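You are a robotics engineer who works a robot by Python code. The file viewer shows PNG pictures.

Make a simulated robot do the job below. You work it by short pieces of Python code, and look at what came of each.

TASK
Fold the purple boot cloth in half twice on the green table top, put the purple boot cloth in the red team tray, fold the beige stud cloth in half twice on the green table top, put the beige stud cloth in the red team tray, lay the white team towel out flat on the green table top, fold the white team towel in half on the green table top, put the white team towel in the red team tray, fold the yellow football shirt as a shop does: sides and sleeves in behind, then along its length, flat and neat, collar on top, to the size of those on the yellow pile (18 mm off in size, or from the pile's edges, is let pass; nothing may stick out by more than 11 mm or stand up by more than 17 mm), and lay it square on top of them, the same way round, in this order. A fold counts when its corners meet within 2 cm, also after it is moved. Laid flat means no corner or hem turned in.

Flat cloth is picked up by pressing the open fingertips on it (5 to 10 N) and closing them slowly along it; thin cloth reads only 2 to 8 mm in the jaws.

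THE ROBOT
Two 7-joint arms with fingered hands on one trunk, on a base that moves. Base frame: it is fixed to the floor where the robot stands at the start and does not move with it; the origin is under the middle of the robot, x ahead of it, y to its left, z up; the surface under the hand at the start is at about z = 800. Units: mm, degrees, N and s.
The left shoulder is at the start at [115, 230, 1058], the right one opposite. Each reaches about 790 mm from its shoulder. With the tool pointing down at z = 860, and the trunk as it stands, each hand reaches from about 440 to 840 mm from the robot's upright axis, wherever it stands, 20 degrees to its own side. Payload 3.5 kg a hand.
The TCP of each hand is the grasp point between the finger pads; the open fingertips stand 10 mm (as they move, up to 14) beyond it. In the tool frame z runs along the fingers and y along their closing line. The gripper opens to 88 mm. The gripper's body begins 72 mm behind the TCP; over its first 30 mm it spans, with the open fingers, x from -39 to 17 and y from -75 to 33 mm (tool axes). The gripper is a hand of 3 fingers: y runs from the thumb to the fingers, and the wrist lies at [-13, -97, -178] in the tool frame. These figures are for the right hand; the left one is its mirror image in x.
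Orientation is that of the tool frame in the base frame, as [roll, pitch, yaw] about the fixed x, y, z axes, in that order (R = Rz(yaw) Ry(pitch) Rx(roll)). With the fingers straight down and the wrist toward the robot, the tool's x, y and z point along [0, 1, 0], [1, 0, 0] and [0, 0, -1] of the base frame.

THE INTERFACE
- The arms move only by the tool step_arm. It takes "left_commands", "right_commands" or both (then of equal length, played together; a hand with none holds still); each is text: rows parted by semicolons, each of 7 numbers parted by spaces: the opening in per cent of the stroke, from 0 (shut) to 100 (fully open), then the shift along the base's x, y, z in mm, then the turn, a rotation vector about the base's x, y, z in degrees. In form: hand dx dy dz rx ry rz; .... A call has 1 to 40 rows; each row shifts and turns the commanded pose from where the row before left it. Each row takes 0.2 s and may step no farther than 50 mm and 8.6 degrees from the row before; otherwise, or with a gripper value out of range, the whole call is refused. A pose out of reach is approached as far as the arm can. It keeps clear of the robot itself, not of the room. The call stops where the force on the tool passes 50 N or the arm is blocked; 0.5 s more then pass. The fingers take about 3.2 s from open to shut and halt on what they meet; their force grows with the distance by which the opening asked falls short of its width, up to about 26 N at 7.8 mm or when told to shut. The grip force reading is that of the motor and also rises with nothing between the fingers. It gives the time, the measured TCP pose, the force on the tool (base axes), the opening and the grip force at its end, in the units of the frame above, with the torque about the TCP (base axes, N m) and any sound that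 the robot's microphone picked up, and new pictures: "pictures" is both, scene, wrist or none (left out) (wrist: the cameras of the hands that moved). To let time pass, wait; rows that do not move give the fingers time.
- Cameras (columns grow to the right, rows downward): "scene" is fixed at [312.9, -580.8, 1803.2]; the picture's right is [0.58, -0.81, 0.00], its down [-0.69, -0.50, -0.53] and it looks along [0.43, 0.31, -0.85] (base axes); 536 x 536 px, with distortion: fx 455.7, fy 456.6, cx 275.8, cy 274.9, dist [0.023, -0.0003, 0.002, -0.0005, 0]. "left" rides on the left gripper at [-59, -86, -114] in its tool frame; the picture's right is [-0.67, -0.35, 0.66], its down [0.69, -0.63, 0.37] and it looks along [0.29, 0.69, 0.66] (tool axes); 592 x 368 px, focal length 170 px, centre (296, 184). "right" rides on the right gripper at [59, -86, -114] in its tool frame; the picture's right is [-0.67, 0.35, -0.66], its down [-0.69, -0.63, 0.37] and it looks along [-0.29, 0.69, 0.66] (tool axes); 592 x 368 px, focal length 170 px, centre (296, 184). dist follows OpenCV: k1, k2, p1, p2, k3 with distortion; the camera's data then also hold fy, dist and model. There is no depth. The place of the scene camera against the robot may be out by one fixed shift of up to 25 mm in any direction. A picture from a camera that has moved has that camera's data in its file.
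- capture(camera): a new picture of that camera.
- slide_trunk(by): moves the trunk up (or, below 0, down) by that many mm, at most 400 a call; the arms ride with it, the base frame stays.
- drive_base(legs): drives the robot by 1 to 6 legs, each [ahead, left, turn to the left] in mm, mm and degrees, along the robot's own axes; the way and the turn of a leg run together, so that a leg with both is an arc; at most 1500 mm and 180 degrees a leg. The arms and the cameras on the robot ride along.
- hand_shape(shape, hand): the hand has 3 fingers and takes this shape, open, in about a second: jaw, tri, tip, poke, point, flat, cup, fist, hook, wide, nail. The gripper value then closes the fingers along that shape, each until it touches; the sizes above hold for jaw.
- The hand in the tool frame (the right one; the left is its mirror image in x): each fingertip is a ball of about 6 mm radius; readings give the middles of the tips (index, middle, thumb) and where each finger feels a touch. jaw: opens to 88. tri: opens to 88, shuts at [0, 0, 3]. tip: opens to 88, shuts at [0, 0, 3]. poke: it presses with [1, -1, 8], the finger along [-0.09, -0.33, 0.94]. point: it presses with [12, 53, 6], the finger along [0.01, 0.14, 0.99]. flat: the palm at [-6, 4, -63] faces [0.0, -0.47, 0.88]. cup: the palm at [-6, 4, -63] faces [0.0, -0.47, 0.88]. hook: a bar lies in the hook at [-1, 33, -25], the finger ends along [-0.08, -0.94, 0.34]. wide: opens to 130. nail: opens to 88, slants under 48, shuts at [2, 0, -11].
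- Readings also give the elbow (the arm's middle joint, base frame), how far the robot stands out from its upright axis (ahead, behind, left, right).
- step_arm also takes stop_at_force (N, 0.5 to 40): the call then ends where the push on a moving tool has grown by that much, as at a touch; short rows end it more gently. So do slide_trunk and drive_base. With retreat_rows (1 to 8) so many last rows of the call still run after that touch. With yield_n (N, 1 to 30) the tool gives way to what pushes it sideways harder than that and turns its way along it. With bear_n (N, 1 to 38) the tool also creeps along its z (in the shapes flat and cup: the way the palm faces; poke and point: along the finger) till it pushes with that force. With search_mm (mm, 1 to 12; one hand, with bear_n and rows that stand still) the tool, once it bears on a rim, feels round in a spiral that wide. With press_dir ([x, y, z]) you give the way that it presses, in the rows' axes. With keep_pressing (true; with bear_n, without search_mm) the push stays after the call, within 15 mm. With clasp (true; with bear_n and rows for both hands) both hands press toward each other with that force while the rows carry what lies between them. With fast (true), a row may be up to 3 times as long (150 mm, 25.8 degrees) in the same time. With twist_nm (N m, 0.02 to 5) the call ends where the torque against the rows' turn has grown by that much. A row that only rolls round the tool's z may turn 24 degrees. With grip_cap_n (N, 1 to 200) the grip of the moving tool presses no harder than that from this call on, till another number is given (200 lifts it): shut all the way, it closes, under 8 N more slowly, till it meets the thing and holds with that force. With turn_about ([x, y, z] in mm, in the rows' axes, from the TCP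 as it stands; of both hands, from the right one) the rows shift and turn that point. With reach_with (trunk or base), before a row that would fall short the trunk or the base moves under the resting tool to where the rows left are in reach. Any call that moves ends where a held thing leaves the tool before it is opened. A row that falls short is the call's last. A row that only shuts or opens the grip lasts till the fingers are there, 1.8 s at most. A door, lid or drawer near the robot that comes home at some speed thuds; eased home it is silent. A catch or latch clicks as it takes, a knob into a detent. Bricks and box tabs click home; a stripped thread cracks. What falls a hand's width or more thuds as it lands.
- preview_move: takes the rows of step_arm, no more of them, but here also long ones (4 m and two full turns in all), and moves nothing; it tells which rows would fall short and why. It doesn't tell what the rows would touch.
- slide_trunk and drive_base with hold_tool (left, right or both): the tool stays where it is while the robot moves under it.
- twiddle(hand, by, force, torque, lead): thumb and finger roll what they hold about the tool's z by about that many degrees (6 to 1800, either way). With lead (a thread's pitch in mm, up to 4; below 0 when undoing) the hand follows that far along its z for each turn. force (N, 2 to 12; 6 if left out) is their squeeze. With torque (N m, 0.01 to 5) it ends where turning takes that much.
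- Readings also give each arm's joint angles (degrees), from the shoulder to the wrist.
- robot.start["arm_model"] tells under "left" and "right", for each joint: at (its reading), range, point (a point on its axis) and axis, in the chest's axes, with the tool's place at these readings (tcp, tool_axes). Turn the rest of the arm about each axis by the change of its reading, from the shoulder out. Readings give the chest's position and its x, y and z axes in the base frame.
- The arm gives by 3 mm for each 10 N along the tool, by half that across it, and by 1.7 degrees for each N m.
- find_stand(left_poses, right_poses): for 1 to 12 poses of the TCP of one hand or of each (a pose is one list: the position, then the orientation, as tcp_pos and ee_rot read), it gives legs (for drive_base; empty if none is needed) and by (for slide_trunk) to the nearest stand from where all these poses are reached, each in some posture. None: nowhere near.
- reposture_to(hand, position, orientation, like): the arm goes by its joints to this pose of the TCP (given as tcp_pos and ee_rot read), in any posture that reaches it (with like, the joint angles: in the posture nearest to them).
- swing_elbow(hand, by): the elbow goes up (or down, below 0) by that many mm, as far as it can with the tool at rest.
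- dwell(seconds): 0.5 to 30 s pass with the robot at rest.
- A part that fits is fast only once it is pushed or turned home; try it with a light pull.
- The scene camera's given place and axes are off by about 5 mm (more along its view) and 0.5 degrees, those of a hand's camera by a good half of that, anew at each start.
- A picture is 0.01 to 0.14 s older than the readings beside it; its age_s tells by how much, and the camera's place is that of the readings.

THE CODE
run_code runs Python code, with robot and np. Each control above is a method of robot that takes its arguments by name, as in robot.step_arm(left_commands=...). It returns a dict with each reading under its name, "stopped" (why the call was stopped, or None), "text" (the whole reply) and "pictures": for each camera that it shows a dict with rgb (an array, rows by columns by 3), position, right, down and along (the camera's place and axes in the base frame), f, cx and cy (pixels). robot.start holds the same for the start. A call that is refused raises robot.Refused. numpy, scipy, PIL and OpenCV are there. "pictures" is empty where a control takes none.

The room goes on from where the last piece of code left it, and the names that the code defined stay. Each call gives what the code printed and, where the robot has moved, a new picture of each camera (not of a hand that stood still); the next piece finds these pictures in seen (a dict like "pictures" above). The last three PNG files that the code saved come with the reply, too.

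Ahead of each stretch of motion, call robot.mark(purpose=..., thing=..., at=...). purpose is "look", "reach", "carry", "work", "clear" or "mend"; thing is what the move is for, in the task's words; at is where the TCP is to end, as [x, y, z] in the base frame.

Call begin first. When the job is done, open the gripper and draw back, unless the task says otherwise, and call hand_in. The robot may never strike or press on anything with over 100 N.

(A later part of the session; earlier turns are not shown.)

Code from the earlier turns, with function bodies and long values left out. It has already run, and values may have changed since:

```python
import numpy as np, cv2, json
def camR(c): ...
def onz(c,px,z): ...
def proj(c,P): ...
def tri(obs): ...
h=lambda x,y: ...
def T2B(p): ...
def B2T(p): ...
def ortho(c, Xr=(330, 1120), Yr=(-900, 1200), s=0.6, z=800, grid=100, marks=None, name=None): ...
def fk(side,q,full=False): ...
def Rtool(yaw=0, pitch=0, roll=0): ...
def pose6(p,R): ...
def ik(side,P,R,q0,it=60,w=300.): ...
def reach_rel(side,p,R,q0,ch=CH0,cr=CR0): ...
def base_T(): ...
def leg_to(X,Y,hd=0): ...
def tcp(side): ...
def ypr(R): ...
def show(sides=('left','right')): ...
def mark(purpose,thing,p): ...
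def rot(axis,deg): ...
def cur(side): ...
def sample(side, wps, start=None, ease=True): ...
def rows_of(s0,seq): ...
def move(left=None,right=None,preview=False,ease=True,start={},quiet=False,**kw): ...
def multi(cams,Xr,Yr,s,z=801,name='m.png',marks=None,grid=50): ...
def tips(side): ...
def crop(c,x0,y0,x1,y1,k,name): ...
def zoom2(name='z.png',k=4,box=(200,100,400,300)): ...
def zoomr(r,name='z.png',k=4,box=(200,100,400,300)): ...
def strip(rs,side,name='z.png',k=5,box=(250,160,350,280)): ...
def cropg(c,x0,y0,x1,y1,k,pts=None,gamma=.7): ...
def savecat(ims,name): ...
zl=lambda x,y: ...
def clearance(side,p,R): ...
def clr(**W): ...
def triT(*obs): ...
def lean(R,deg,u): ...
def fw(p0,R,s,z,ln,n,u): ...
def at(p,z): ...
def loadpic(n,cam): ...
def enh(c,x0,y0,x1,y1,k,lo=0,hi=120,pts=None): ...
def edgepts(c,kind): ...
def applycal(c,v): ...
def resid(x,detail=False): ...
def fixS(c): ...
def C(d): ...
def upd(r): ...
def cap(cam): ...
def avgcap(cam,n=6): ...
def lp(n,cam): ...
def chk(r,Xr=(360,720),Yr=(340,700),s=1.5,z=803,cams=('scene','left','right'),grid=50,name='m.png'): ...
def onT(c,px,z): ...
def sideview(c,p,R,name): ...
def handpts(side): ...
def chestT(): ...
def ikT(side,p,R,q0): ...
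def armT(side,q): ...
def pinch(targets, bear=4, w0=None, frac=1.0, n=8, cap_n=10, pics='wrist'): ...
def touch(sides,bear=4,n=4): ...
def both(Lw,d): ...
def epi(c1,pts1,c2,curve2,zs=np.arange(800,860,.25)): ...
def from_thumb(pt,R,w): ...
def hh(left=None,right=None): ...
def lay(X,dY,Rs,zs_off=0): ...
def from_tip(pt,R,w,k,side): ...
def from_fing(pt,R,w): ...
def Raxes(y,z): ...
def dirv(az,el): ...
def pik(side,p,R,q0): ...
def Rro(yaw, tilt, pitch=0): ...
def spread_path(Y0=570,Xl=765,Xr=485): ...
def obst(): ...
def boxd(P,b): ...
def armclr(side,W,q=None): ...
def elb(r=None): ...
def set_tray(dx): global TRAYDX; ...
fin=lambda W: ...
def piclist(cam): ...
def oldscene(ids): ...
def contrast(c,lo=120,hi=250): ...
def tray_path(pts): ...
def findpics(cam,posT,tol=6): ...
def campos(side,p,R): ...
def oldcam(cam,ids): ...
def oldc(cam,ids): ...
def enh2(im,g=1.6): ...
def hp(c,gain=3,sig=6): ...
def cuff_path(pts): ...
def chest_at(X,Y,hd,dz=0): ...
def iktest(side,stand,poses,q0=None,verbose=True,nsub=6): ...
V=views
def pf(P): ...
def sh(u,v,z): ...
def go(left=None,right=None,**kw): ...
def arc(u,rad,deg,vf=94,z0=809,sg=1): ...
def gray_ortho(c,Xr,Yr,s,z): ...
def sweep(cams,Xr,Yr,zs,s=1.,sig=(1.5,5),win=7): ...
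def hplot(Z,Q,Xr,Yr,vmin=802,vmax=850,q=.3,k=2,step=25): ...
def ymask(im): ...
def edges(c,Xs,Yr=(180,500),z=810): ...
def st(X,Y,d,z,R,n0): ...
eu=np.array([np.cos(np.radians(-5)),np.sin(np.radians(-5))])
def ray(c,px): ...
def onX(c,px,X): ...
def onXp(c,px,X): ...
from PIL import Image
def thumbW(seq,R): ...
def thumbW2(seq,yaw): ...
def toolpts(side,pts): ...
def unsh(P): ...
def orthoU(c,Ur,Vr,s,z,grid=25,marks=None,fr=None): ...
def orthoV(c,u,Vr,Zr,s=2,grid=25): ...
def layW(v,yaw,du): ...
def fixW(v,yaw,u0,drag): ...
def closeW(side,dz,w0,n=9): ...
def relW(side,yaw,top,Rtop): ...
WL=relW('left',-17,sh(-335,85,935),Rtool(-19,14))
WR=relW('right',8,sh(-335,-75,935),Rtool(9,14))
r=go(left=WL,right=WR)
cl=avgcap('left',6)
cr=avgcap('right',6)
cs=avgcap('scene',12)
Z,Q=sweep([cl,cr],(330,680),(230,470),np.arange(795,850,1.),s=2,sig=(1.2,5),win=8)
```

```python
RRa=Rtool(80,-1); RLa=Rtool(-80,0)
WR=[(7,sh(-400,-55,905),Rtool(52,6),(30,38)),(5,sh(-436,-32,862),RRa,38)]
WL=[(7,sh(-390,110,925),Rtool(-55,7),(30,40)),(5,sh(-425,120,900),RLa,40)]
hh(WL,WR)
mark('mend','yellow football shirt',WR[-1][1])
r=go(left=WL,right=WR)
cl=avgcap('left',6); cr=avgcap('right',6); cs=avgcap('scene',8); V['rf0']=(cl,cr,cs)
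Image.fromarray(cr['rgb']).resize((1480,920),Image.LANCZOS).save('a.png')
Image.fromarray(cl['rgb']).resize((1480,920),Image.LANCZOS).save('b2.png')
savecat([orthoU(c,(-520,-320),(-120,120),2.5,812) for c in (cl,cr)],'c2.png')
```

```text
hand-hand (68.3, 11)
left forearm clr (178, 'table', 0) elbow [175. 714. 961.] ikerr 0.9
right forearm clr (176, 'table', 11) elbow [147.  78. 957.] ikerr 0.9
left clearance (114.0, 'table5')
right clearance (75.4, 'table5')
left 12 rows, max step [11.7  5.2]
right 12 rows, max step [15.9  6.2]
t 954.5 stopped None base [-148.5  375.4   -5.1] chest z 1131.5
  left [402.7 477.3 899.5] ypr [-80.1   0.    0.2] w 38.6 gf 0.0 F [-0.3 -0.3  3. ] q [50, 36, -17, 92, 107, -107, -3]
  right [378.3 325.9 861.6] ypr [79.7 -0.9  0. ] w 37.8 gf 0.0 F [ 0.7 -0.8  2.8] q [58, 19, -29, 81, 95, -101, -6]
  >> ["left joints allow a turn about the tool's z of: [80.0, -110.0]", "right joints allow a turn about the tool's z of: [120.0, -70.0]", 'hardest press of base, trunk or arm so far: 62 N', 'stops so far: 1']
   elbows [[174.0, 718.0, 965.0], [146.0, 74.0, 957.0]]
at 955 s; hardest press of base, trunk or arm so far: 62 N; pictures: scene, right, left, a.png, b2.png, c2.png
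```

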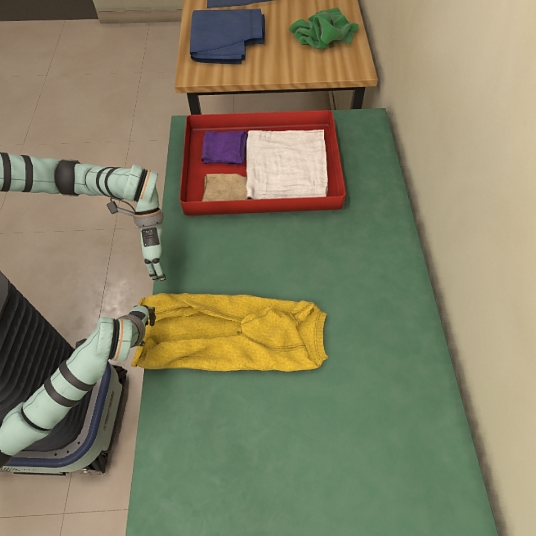

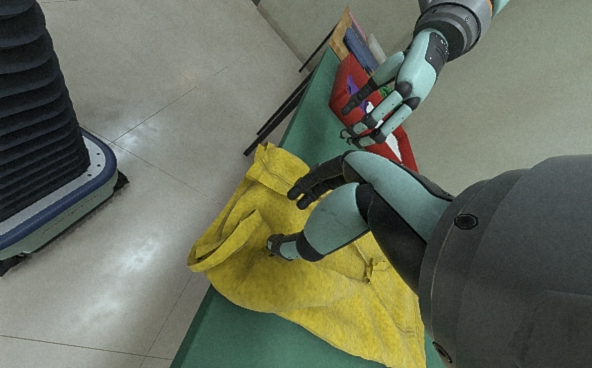

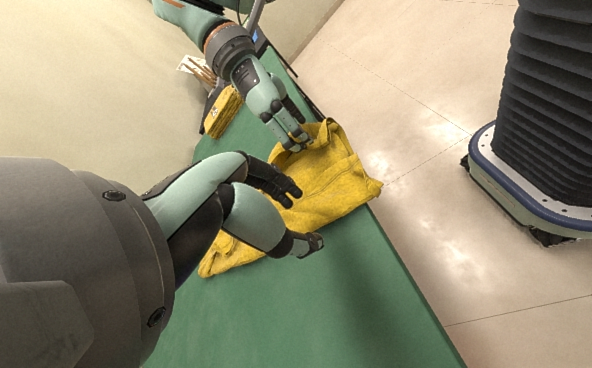

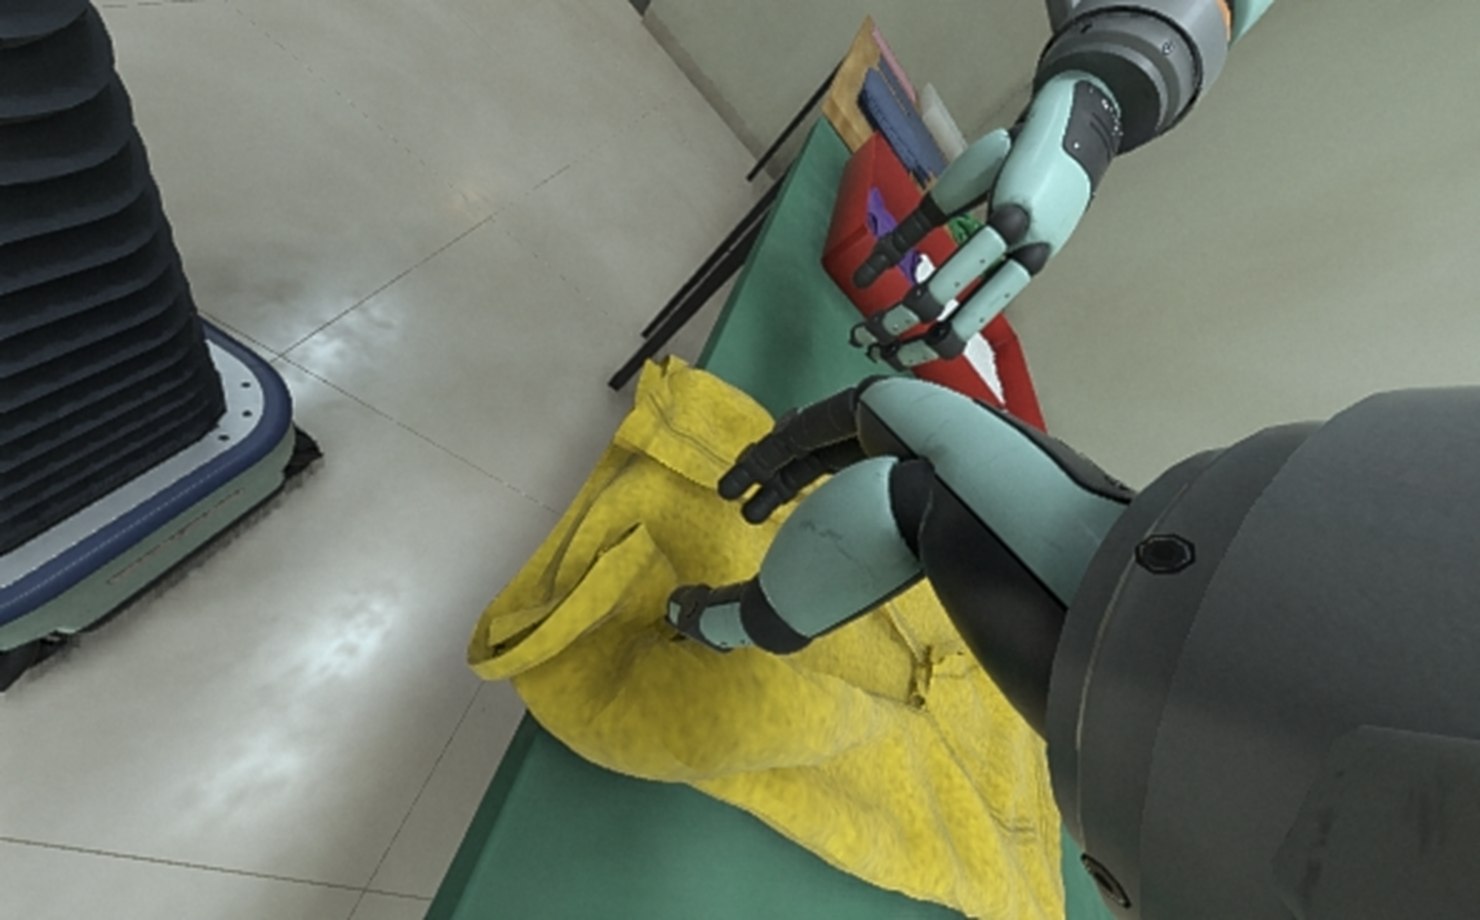

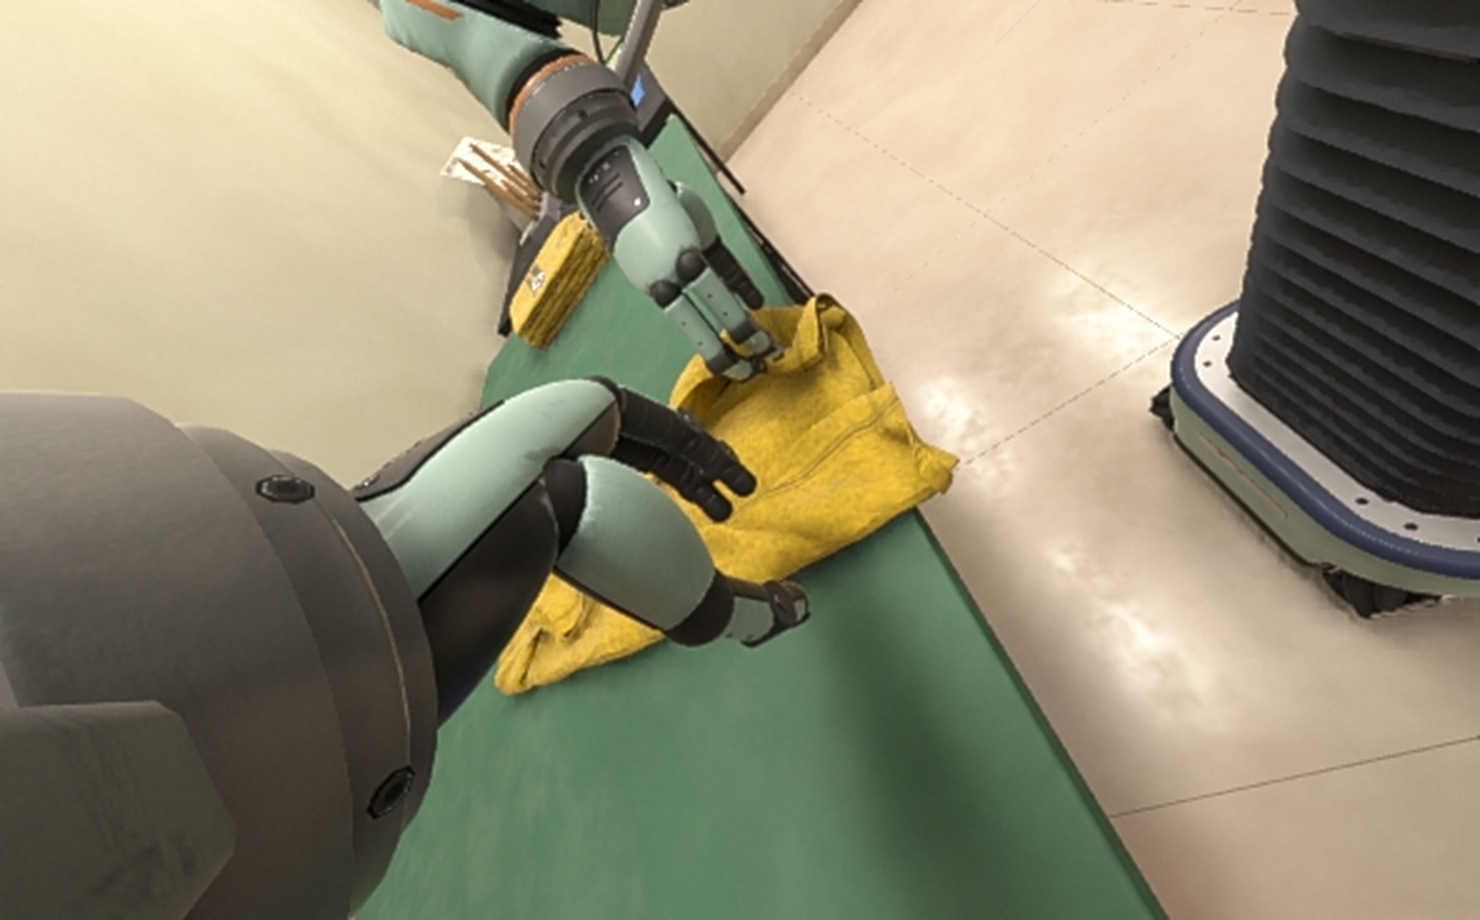

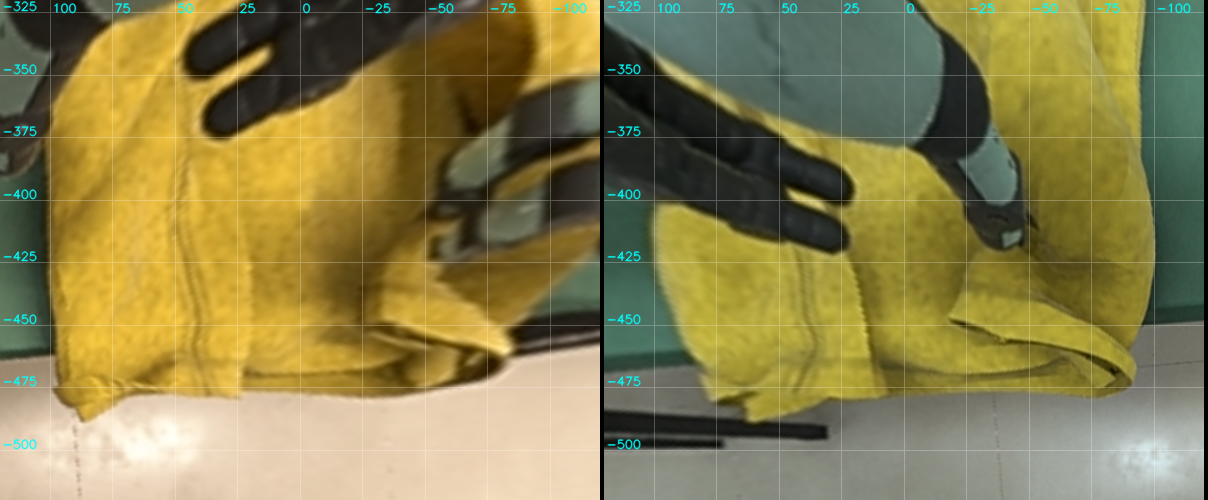

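```python
P,res=triT((cr,(256,209.5)),(cl,(330,145))); print(P,unsh(P),res)
th=sh(-438,-54,812.5)
p=from_thumb(th,RRa,37); f=p+RRa@np.array([0,37/2+6.3,3.2]); print(p,unsh(f),f)
WR=[(5,p,RRa,37)]
r=go(right=WR)
print([unsh(t)+(t[2].round(1),) for t in tips('right')])
cr=avgcap('right',4); cl=avgcap('left',4)
savecat([cropg(cr,200,140,340,290,5),cropg(cl,270,90,400,220,5)],'a.png')
```

```text
[366.4, 340.6, 812.2] (-448.6, -19.1) [[-1.1, -0.6], [-0.8, 0.3]]
[378.22253014 329.05194114 814.87198959] (-433.7, -4.9) [382.5186512  353.41645439 811.23965728]
right forearm clr (139, 'table', 4) elbow [134.  87. 939.] ikerr 0.4
right clearance (28.3, 'table5')
right 5 rows, max step [13.9  0.1]
t 955.9 stopped None base [-148.5  375.4   -5.1] chest z 1131.5
  right [378.2 328.8 814.9] ypr [80.2 -1.3  0.2] w 37.8 gf 0.0 F [ 0.4 -1.1  1.5] q [55, 16, -30, 77, 90, -96, -14]
  >> ["right joints allow a turn about the tool's z of: [110.0, -60.0]", 'hardest press of base, trunk or arm so far: 62 N', 'stops so far: 1']
   elbows [[174.0, 718.0, 965.0], [134.0, 84.0, 940.0]]
[(-438.8, -5.2, np.float64(811.6)), (-422.8, -6.3, np.float64(811.4)), (-437.5, -55.0, np.float64(813.8))]
at 956 s; hardest press of base, trunk or arm so far: 62 N; pictures: scene, right, a.png
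```

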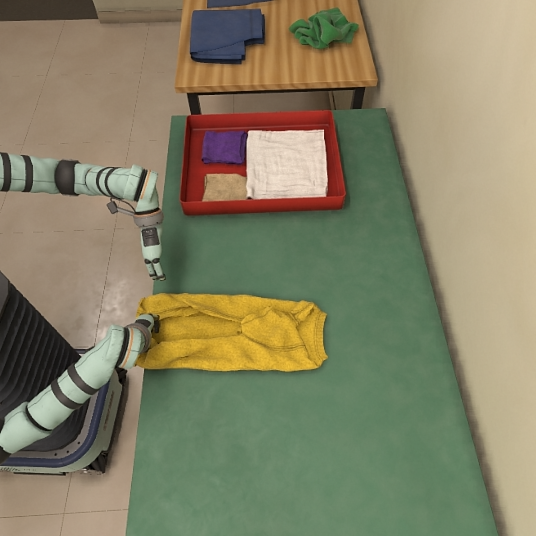

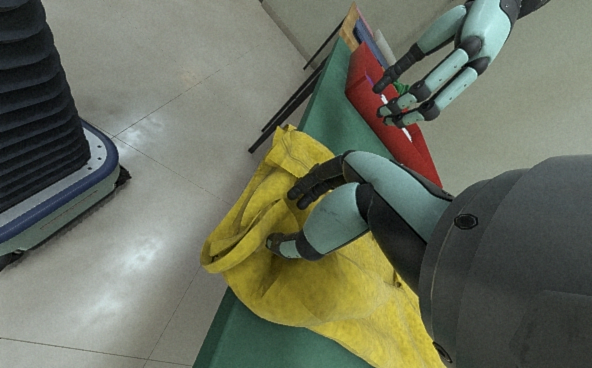

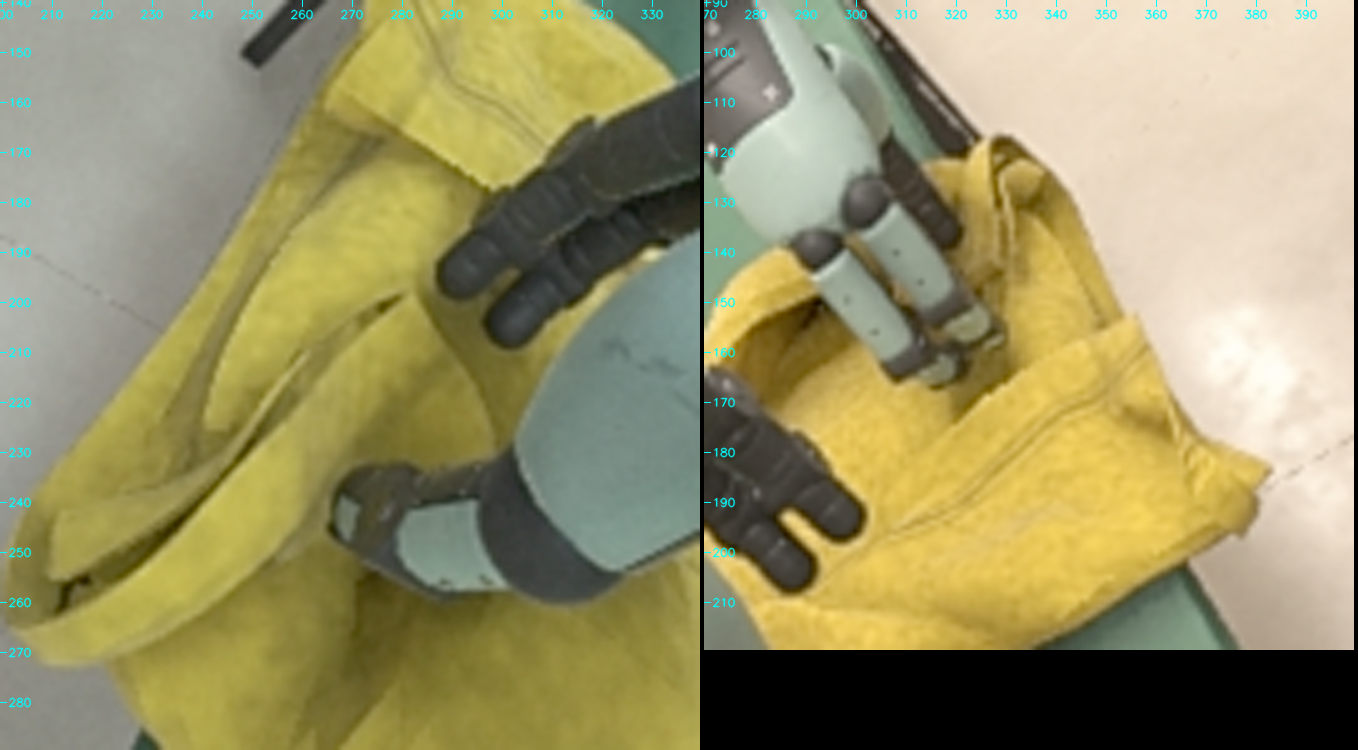

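```python
R0=Rtool(80,0.5); th=sh(-437.5,-54.5,810.3)
WR=[(2,from_thumb(th,R0,37),R0,37),(7,from_thumb(th,R0,4),R0,(37,0)),(3,from_thumb(th,R0,4),R0,0)]
r=move(right=WR,ease=False,grip_cap_n=12); print(r['right_fingertips'])
r=go(right=[(5,sh(-452,-38,848),R0,0)])
cr=avgcap('right',4); cl=avgcap('left',4)
savecat([cropg(cr,150,110,400,350,3),cropg(cl,240,80,410,250,4)],'a.png')
```

```text
right 12 rows, max step [2.4 0.9]
t 958.4 stopped None base [-148.5  375.4   -5.1] chest z 1131.1
  right [376.  312.4 813.5] ypr [79.8  0.4  0. ] w 9.4 gf 11.4 F [ 0.4 -0.3  2.2] q [52, 18, -27, 79, 91, -96, -15]
  >> ["right joints allow a turn about the tool's z of: [110.0, -70.0]", 'hardest press of base, trunk or arm so far: 62 N', 'stops so far: 1']
[[5.0, 9.6, 2.2], [-8.7, 7.6, 1.3], [0.3, -3.9, -0.2]]
right forearm clr (139, 'table', 0) elbow [130.  69. 939.] ikerr 0.3
right clearance (31.3, 'table5')
right 5 rows, max step [11.5  0. ]
t 959.8 stopped None base [-148.5  375.4   -5.1] chest z 1131.1
  right [361.1 322.1 847.8] ypr [80.3  0.8  0. ] w 6.6 gf 12.3 F [ 0.7 -0.2  0.5] q [53, 19, -28, 86, 95, -100, -8]
  >> ["right joints allow a turn about the tool's z of: [120.0, -100.0]", 'hardest press of base, trunk or arm so far: 62 N', 'stops so far: 1']
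   elbows [[173.0, 719.0, 965.0], [129.0, 65.0, 939.0]]
at 960 s; hardest press of base, trunk or arm so far: 62 N; pictures: scene, right, a.png
```

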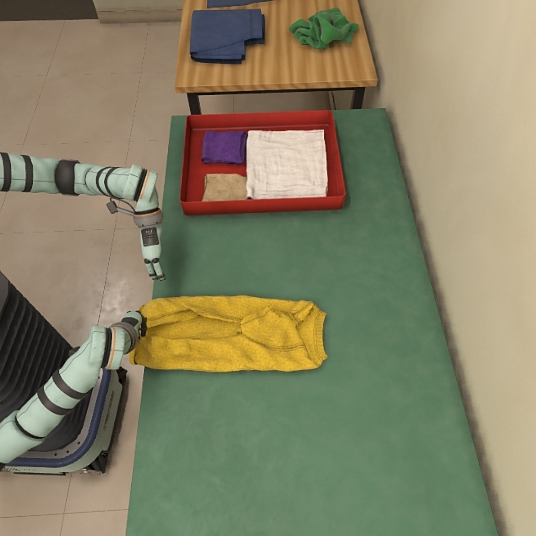

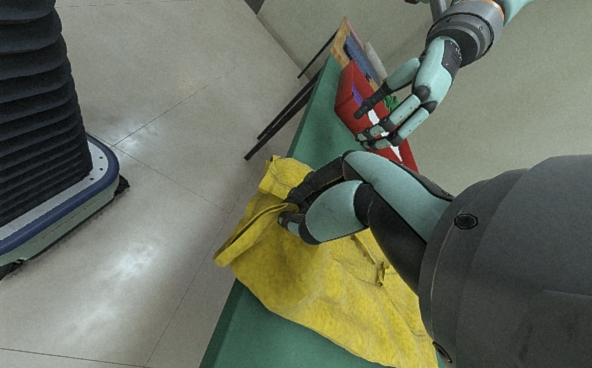

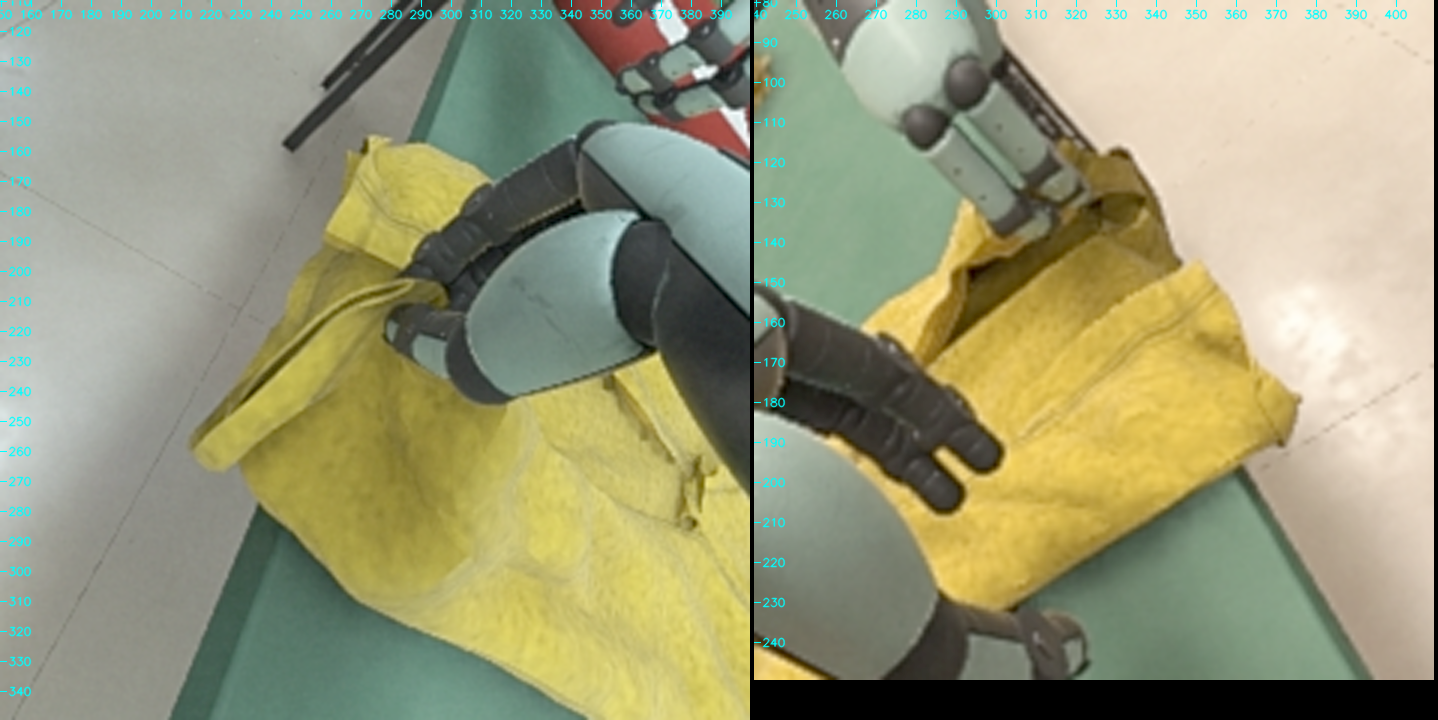

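```python
r=go(right=[(4,sh(-468,-22,846),R0,0),(4,sh(-477,-16,826),Rtool(80,-6),0)])
cr=avgcap('right',4); cl=avgcap('left',4); cs=avgcap('scene',12)
savecat([cropg(cr,150,110,420,360,3),cropg(cl,240,80,410,250,4)],'a.png')
Image.fromarray(orthoU(cs,(-520,20),(-140,140),2,810)).save('b2.png')
```

```text
right forearm clr (162, 'table', 7) elbow [131.  83. 935.] ikerr 0.2
right clearance (41.6, 'table5')
right 8 rows, max step [7.7 1.6]
t 962.0 stopped None base [-148.5  375.4   -5.1] chest z 1131.1
  right [338.5 346.  825.9] ypr [79.7 -6.2 -0.1] w 5.9 gf 11.7 F [0.6 0.  2.5] q [54, 17, -35, 88, 89, -101, 0]
  >> ["right joints allow a turn about the tool's z of: [110.0, -90.0]", 'hardest press of base, trunk or arm so far: 62 N', 'stops so far: 1']
   elbows [[173.0, 719.0, 965.0], [131.0, 80.0, 936.0]]
at 962 s; hardest press of base, trunk or arm so far: 62 N; pictures: scene, right, a.png, b2.png
```

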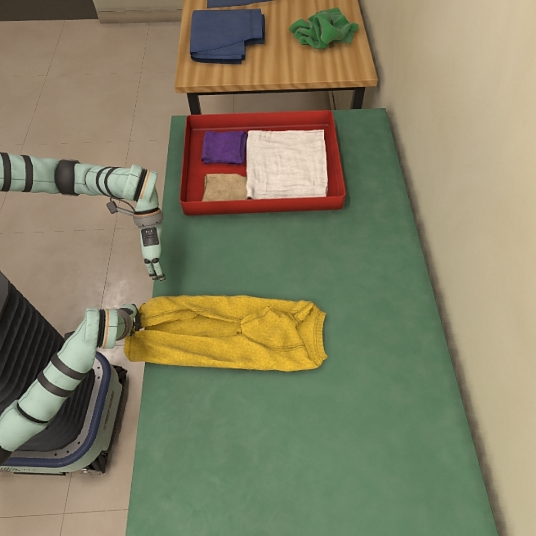

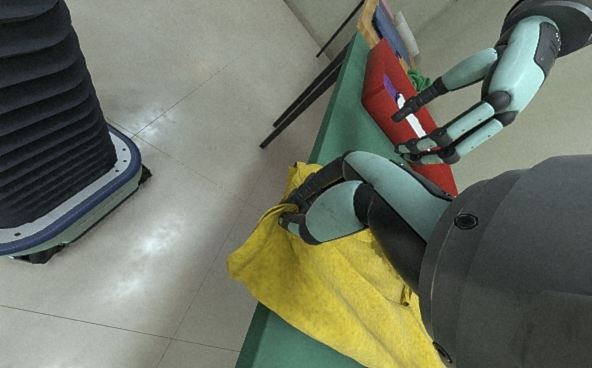

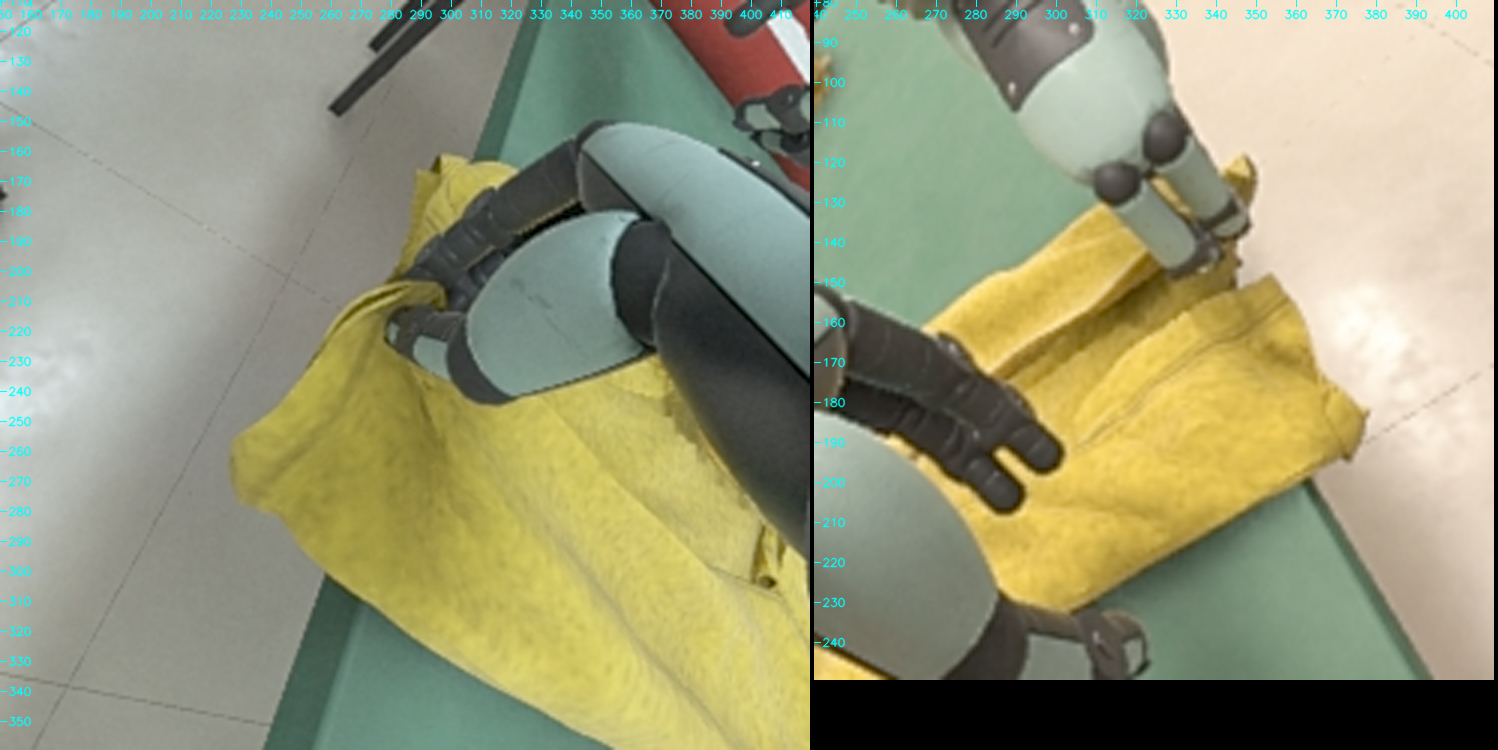

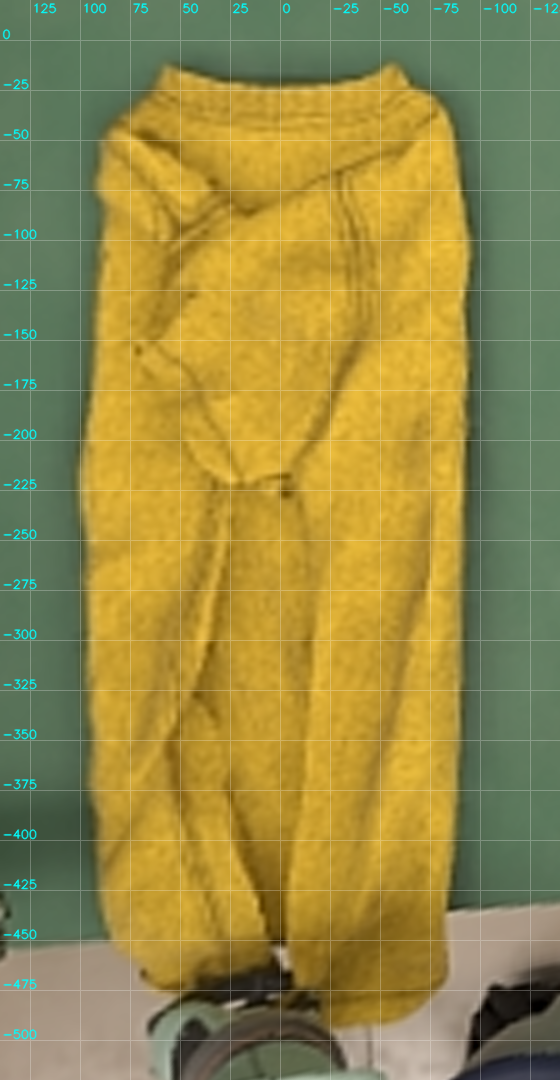

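```python
RLs=Rtool(-65,8)
WL=[(7,sh(-352,66,850),RLs,(40,6)),(3,sh(-356,62,815.5),RLs,4),(4,sh(-378,42,815.5),RLs,4),(5,sh(-425,28,815.5),RLs,4),(4,sh(-425,50,860),RLs,4)]
WR=[(6,sh(-478,-34,846),Rtool(80,0),0)]
c=hh(WL,WR)
if c>8:
    mark('mend','yellow football shirt',WL[-2][1])
    r=go(left=WL,right=WR)
    cr=avgcap('right',4); cl=avgcap('left',4); cs=avgcap('scene',12)
    savecat([cropg(cr,150,110,420,360,3),cropg(cl,200,80,460,330,3)],'a.png')
    Image.fromarray(orthoU(cs,(-520,20),(-140,140),2,810)).save('b2.png')
```

```text
hand-hand (36.2, 18)
left forearm clr (115, 'table', 13) elbow [142. 676. 909.] ikerr 1.0
right forearm clr (162, 'table', 0) elbow [120.  60. 931.] ikerr 0.2
left clearance (34.0, 'table5')
right clearance (43.4, 'table5')
left 23 rows, max step [20.9  2.4]
right 6 rows, max step [6.5 1. ]
t 966.9 stopped stopped in row 23 (left hand): the held thing left the tool; the commanded pose is now the measured one base [-148.5  375.4   -5.1] chest z 1130.8
  left [395.7 403.3 853.3] ypr [-65.    7.9  -0.2] w 5.9 gf 0.1 F [ 0.3 -0.5  1.7] q [42, 24, -17, 97, 81, -91, 4]
  right [335.8 327.7 846.2] ypr [79.9 -0.1  0.1] w 5.9 gf 12.1 F [ 0.6 -0.2  1. ] q [51, 20, -30, 93, 93, -101, -2]
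  >> ["left joints allow a turn about the tool's z of: [240.0, -100.0]", "right joints allow a turn about the tool's z of: [110.0, -150.0]", 'hardest press of base, trunk or arm so far: 62 N', 'stops so far: 1', 'stopped in row 23 (left hand): the held thing left the tool; the commanded pose is now the measured one']
   elbows [[140.0, 674.0, 907.0], [119.0, 60.0, 929.0]]
at 967 s; hardest press of base, trunk or arm so far: 62 N; pictures: scene, right, left, a.png, b2.png
```

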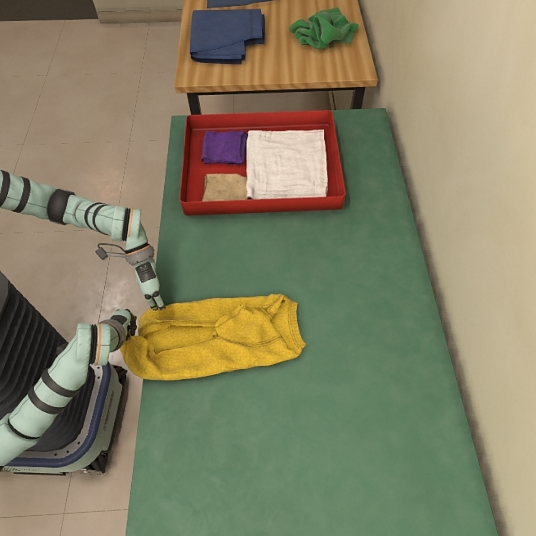

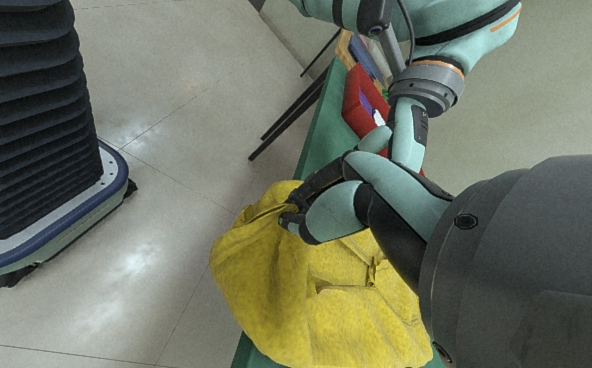

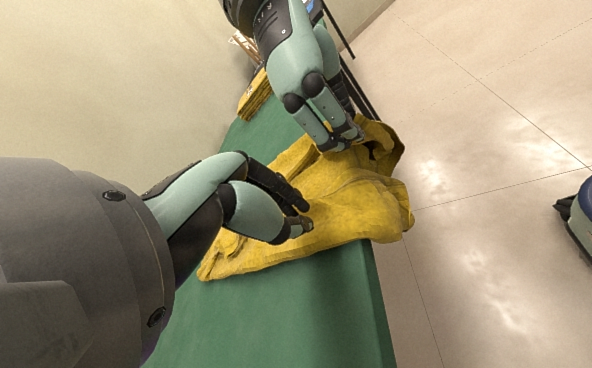

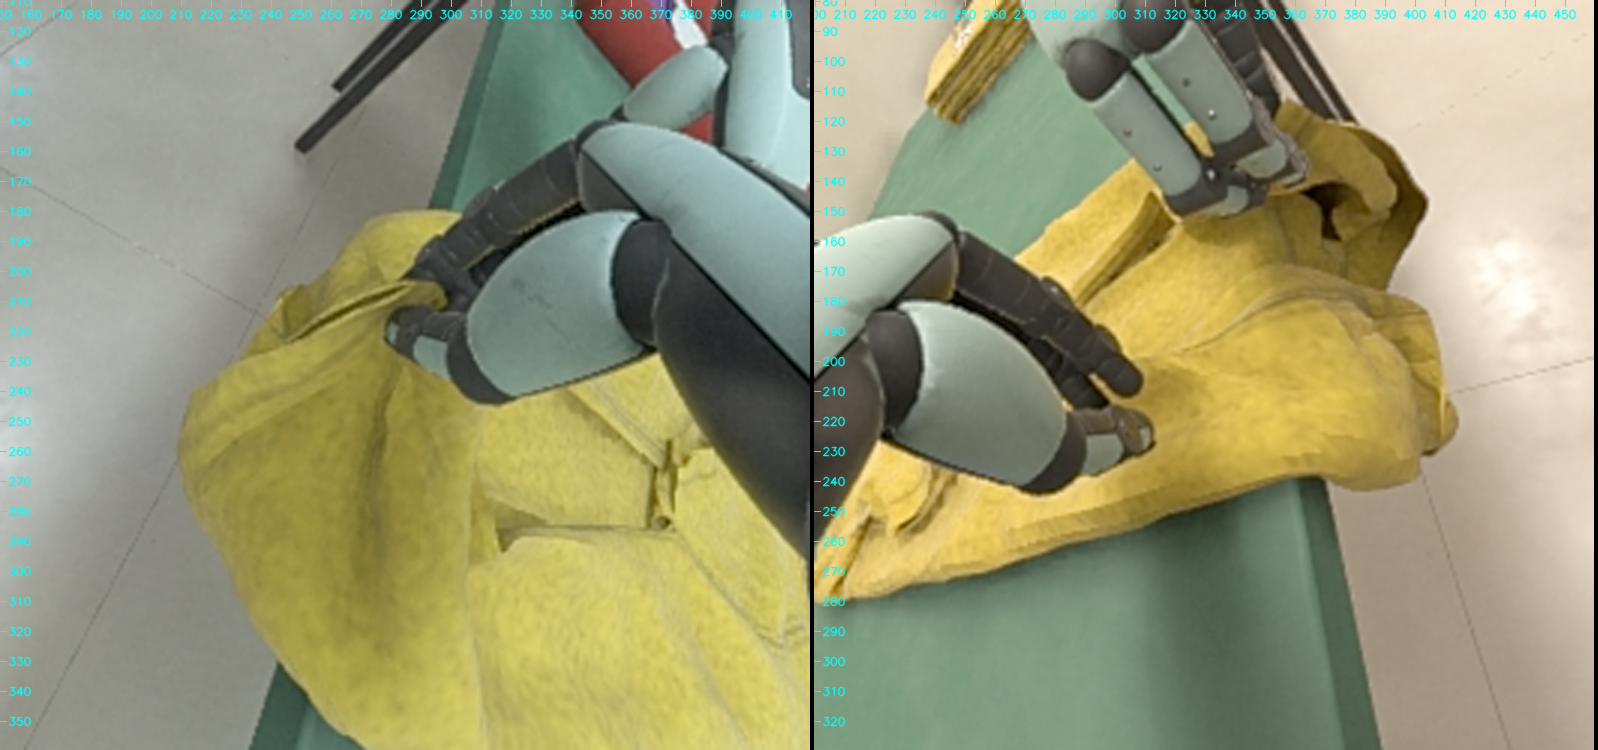

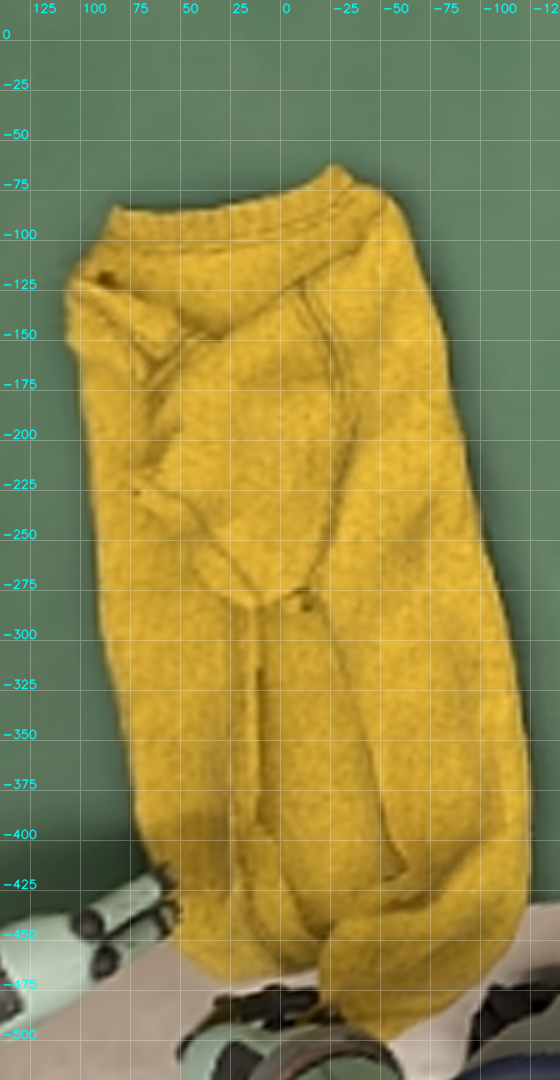

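```python
for X in (-20,0,15):
    print('base',X)
    iktest('right',(X,368,-5),[tcp('right'),(sh(-477,-14,826),Rtool(80,-6))])
    iktest('left',(X,368,-5),[(sh(-270,50,880),Rtool(-50,10)),(sh(-120,20,850),Rtool(-12,14)),(sh(-120,20,813),Rtool(-12,14)),(sh(-55,0,813),Rtool(-18,16))])
cs=avgcap('scene',12)
Image.fromarray(orthoU(cs,(-300,0),(-140,140),3.2,806,marks=[(-117,20),(-62,-27),(-83,83)])).save('b2.png')
```

```text
base -20
  right [336. 328. 846.] [79.9 -0.1  0.1] err 0.7 q [38, 26, -36, 122, 89, -104, 16] elb [189.  17. 894.] wr [ 332.  230. 1024.] (142, 'table')
  right [339. 348. 826.] [80. -6.  0.] err 0.1 q [42, 22, -42, 117, 85, -107, 20] elb [207.  42. 896.] wr [ 338.  269. 1013.] (132, 'table')
  left [550. 394. 880.] [-50.  10.   0.] err 0.3 q [44, 21, -17, 99, 68, -90, 18] elb [275. 654. 908.] wr [ 479.  499. 1038.] (94, 'table')
  left [697. 351. 850.] [-12.  14.   0.] err 0.2 q [63, 6, -17, 56, 20, -65, 44] elb [324. 543. 964.] wr [566. 392. 999.] (120, 'table')
  left [697. 351. 813.] [-12.  14.   0.] err 0.2 q [62, 5, -19, 50, 17, -57, 44] elb [320. 541. 959.] wr [566. 392. 962.] (111, 'table')
  left [760. 325. 813.] [-18.  16.  -0.] err 24.8 q [86, 4, -91, 8, 87, -21, 31] elb [ 347.  484. 1045.] wr [604. 390. 959.] (110, 'table')
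base 0
  right [336. 328. 846.] [79.9 -0.1  0.1] err 1.0 q [36, 26, -38, 126, 88, -104, 19] elb [200.  13. 890.] wr [ 332.  230. 1024.] (135, 'table')
  right [339. 348. 826.] [80. -6.  0.] err 0.1 q [40, 22, -44, 121, 84, -108, 23] elb [218.  38. 892.] wr [ 338.  269. 1013.] (123, 'table')
  left [550. 394. 880.] [-50.  10.   0.] err 0.4 q [41, 22, -17, 104, 68, -91, 21] elb [285. 660. 901.] wr [ 479.  499. 1038.] (83, 'table')
  left [697. 351. 850.] [-12.  14.   0.] err 0.1 q [58, 6, -18, 64, 20, -70, 47] elb [332. 550. 946.] wr [566. 392. 999.] (101, 'table')
  left [697. 351. 813.] [-12.  14.   0.] err 0.1 q [57, 5, -20, 59, 17, -63, 47] elb [327. 550. 940.] wr [566. 392. 962.] (94, 'table')
  left [760. 325. 813.] [-18.  16.  -0.] err 7.5 q [81, 1, -26, 11, 28, -28, 25] elb [ 368.  487. 1046.] wr [622. 384. 958.] (109, 'table')
base 15
  right [336. 328. 846.] [79.9 -0.1  0.1] err 0.0 q [35, 27, -39, 129, 87, -105, 21] elb [208.  10. 887.] wr [ 332.  230. 1024.] (130, 'table')
  right [339. 348. 826.] [80. -6.  0.] err 0.1 q [39, 23, -45, 123, 84, -109, 25] elb [227.  35. 888.] wr [ 338.  269. 1013.] (117, 'table')
  left [550. 394. 880.] [-50.  10.   0.] err 0.5 q [39, 22, -18, 107, 67, -93, 24] elb [292. 664. 896.] wr [ 479.  499. 1038.] (74, 'table')
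  left [697. 351. 850.] [-12.  14.   0.] err 0.1 q [56, 6, -19, 69, 20, -73, 48] elb [338. 555. 934.] wr [566. 392. 999.] (89, 'table')
  left [697. 351. 813.] [-12.  14.   0.] err 0.1 q [54, 6, -21, 65, 17, -66, 48] elb [333. 556. 928.] wr [566. 392. 962.] (83, 'table')
  left [760. 325. 813.] [-18.  16.  -0.] err 0.8 q [73, 3, -24, 27, 23, -38, 33] elb [ 377.  511. 1011.] wr [628. 381. 957.] (108, 'table')
at 967 s; hardest press of base, trunk or arm so far: 62 N; pictures: b2.png
```

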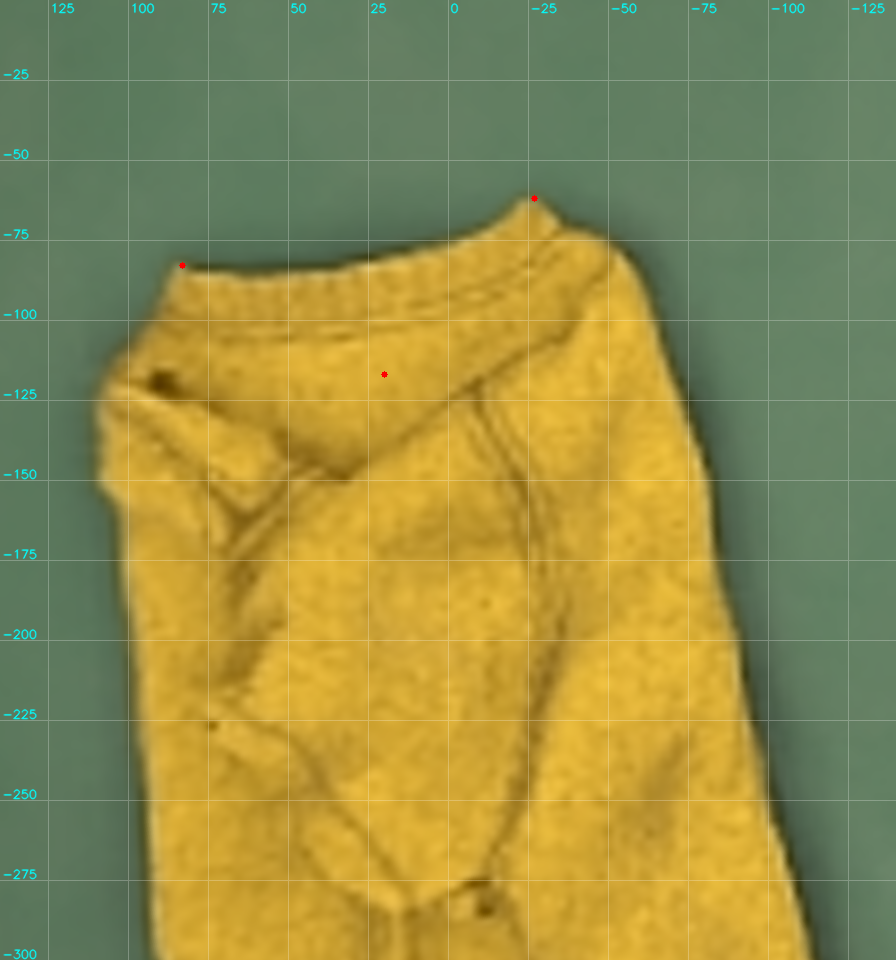

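```python
mark('mend','yellow football shirt',sh(-156,12,816))
r=go(left=[(5,sh(-385,50,895),Rtool(-45,12),0)])
r=robot.drive_base(legs=[leg_to(-10,370,-5)],hold_tool='right'); upd(r); show(); elb(r)
WL=[(6,sh(-160,13,858),Rtool(-14,13),0),(4,sh(-156,12,816),Rtool(-12,12),0),(8,sh(-90,7,816),Rtool(-17,12),0),(4,sh(-100,25,875),Rtool(-20,12),0)]
WR=[(10,tcp('right')[0],None,0),(8,sh(-472,-35,830),Rtool(85,-4),0)]
c=hh(WL,WR)
r=go(left=WL,right=WR)
cr=avgcap('right',4); cl=avgcap('left',4); cs=avgcap('scene',12)
savecat([cropg(cr,150,110,420,360,3),cropg(cl,260,60,592,368,2)],'a.png')
Image.fromarray(orthoU(cs,(-520,20),(-140,140),2,810)).save('b2.png')
```

```text
left forearm clr (153, 'table', 0) elbow [150. 658. 910.] ikerr 0.8
left clearance (76.5, 'table5')
left 5 rows, max step [17.1  4.1]
t 968.3 stopped None base [-148.5  375.4   -5.1] chest z 1130.8
  left [435.6 403.6 895.1] ypr [-44.8  11.9  -0.1] w 0.0 gf 2.8 F [ 0.6 -0.9  0.5] q [44, 22, -16, 100, 64, -89, 24]
  >> ["left joints allow a turn about the tool's z of: [250.0, -90.0]", 'hardest press of base, trunk or arm so far: 62 N', 'stops so far: 1']
   elbows [[149.0, 660.0, 912.0], [119.0, 60.0, 929.0]]
t 972.3 stopped None base [-10.6 369.3  -5.4] chest z 1131.2
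  left [574.4 400.1 894.9] ypr [-44.7  11.9   0. ] w 0.0 gf 2.9 F [0.6 1.3 1.5] q [44, 22, -16, 100, 64, -89, 23]
  right [336.4 328.4 846.3] ypr [80.1 -0.1  0.1] w 5.9 gf 11.8 F [ 0.5 -0.4  1.9] q [37, 26, -37, 124, 88, -104, 18]
   elbows [[288.0, 655.0, 912.0], [195.0, 14.0, 893.0]]
hand-hand (112.0, 1)
left forearm clr (86, 'table', 1) elbow [353. 556. 993.] ikerr 0.6
right forearm clr (131, 'table', 17) elbow [205.  21. 898.] ikerr 0.1
left clearance (36.5, 'table4')
right clearance (46.4, 'table5')
left 22 rows, max step [24.6  5.1]
right 18 rows, max step [3.2 0.8]
t 977.1 stopped None base [-10.7 369.2  -5.4] chest z 1131.2
  left [718.  353.9 875.3] ypr [-19.8  12.2   0.1] w 0.0 gf 2.9 F [-1.2 -1.  -1.3] q [69, 14, -29, 54, 40, -63, 40]
  right [341.7 326.7 830. ] ypr [84.8 -3.7  0.2] w 5.9 gf 12.2 F [ 0.5 -0.9  2.3] q [40, 26, -40, 120, 90, -105, 14]
  >> ["left joints allow a turn about the tool's z of: [40.0, -50.0]", "right joints allow a turn about the tool's z of: [100.0, -250.0]", 'hardest press of base, trunk or arm so far: 62 N', 'stops so far: 1']
   elbows [[358.0, 572.0, 1001.0], [206.0, 18.0, 898.0]]
at 978 s; hardest press of base, trunk or arm so far: 62 N; pictures: scene, right, left, a.png, b2.png
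```

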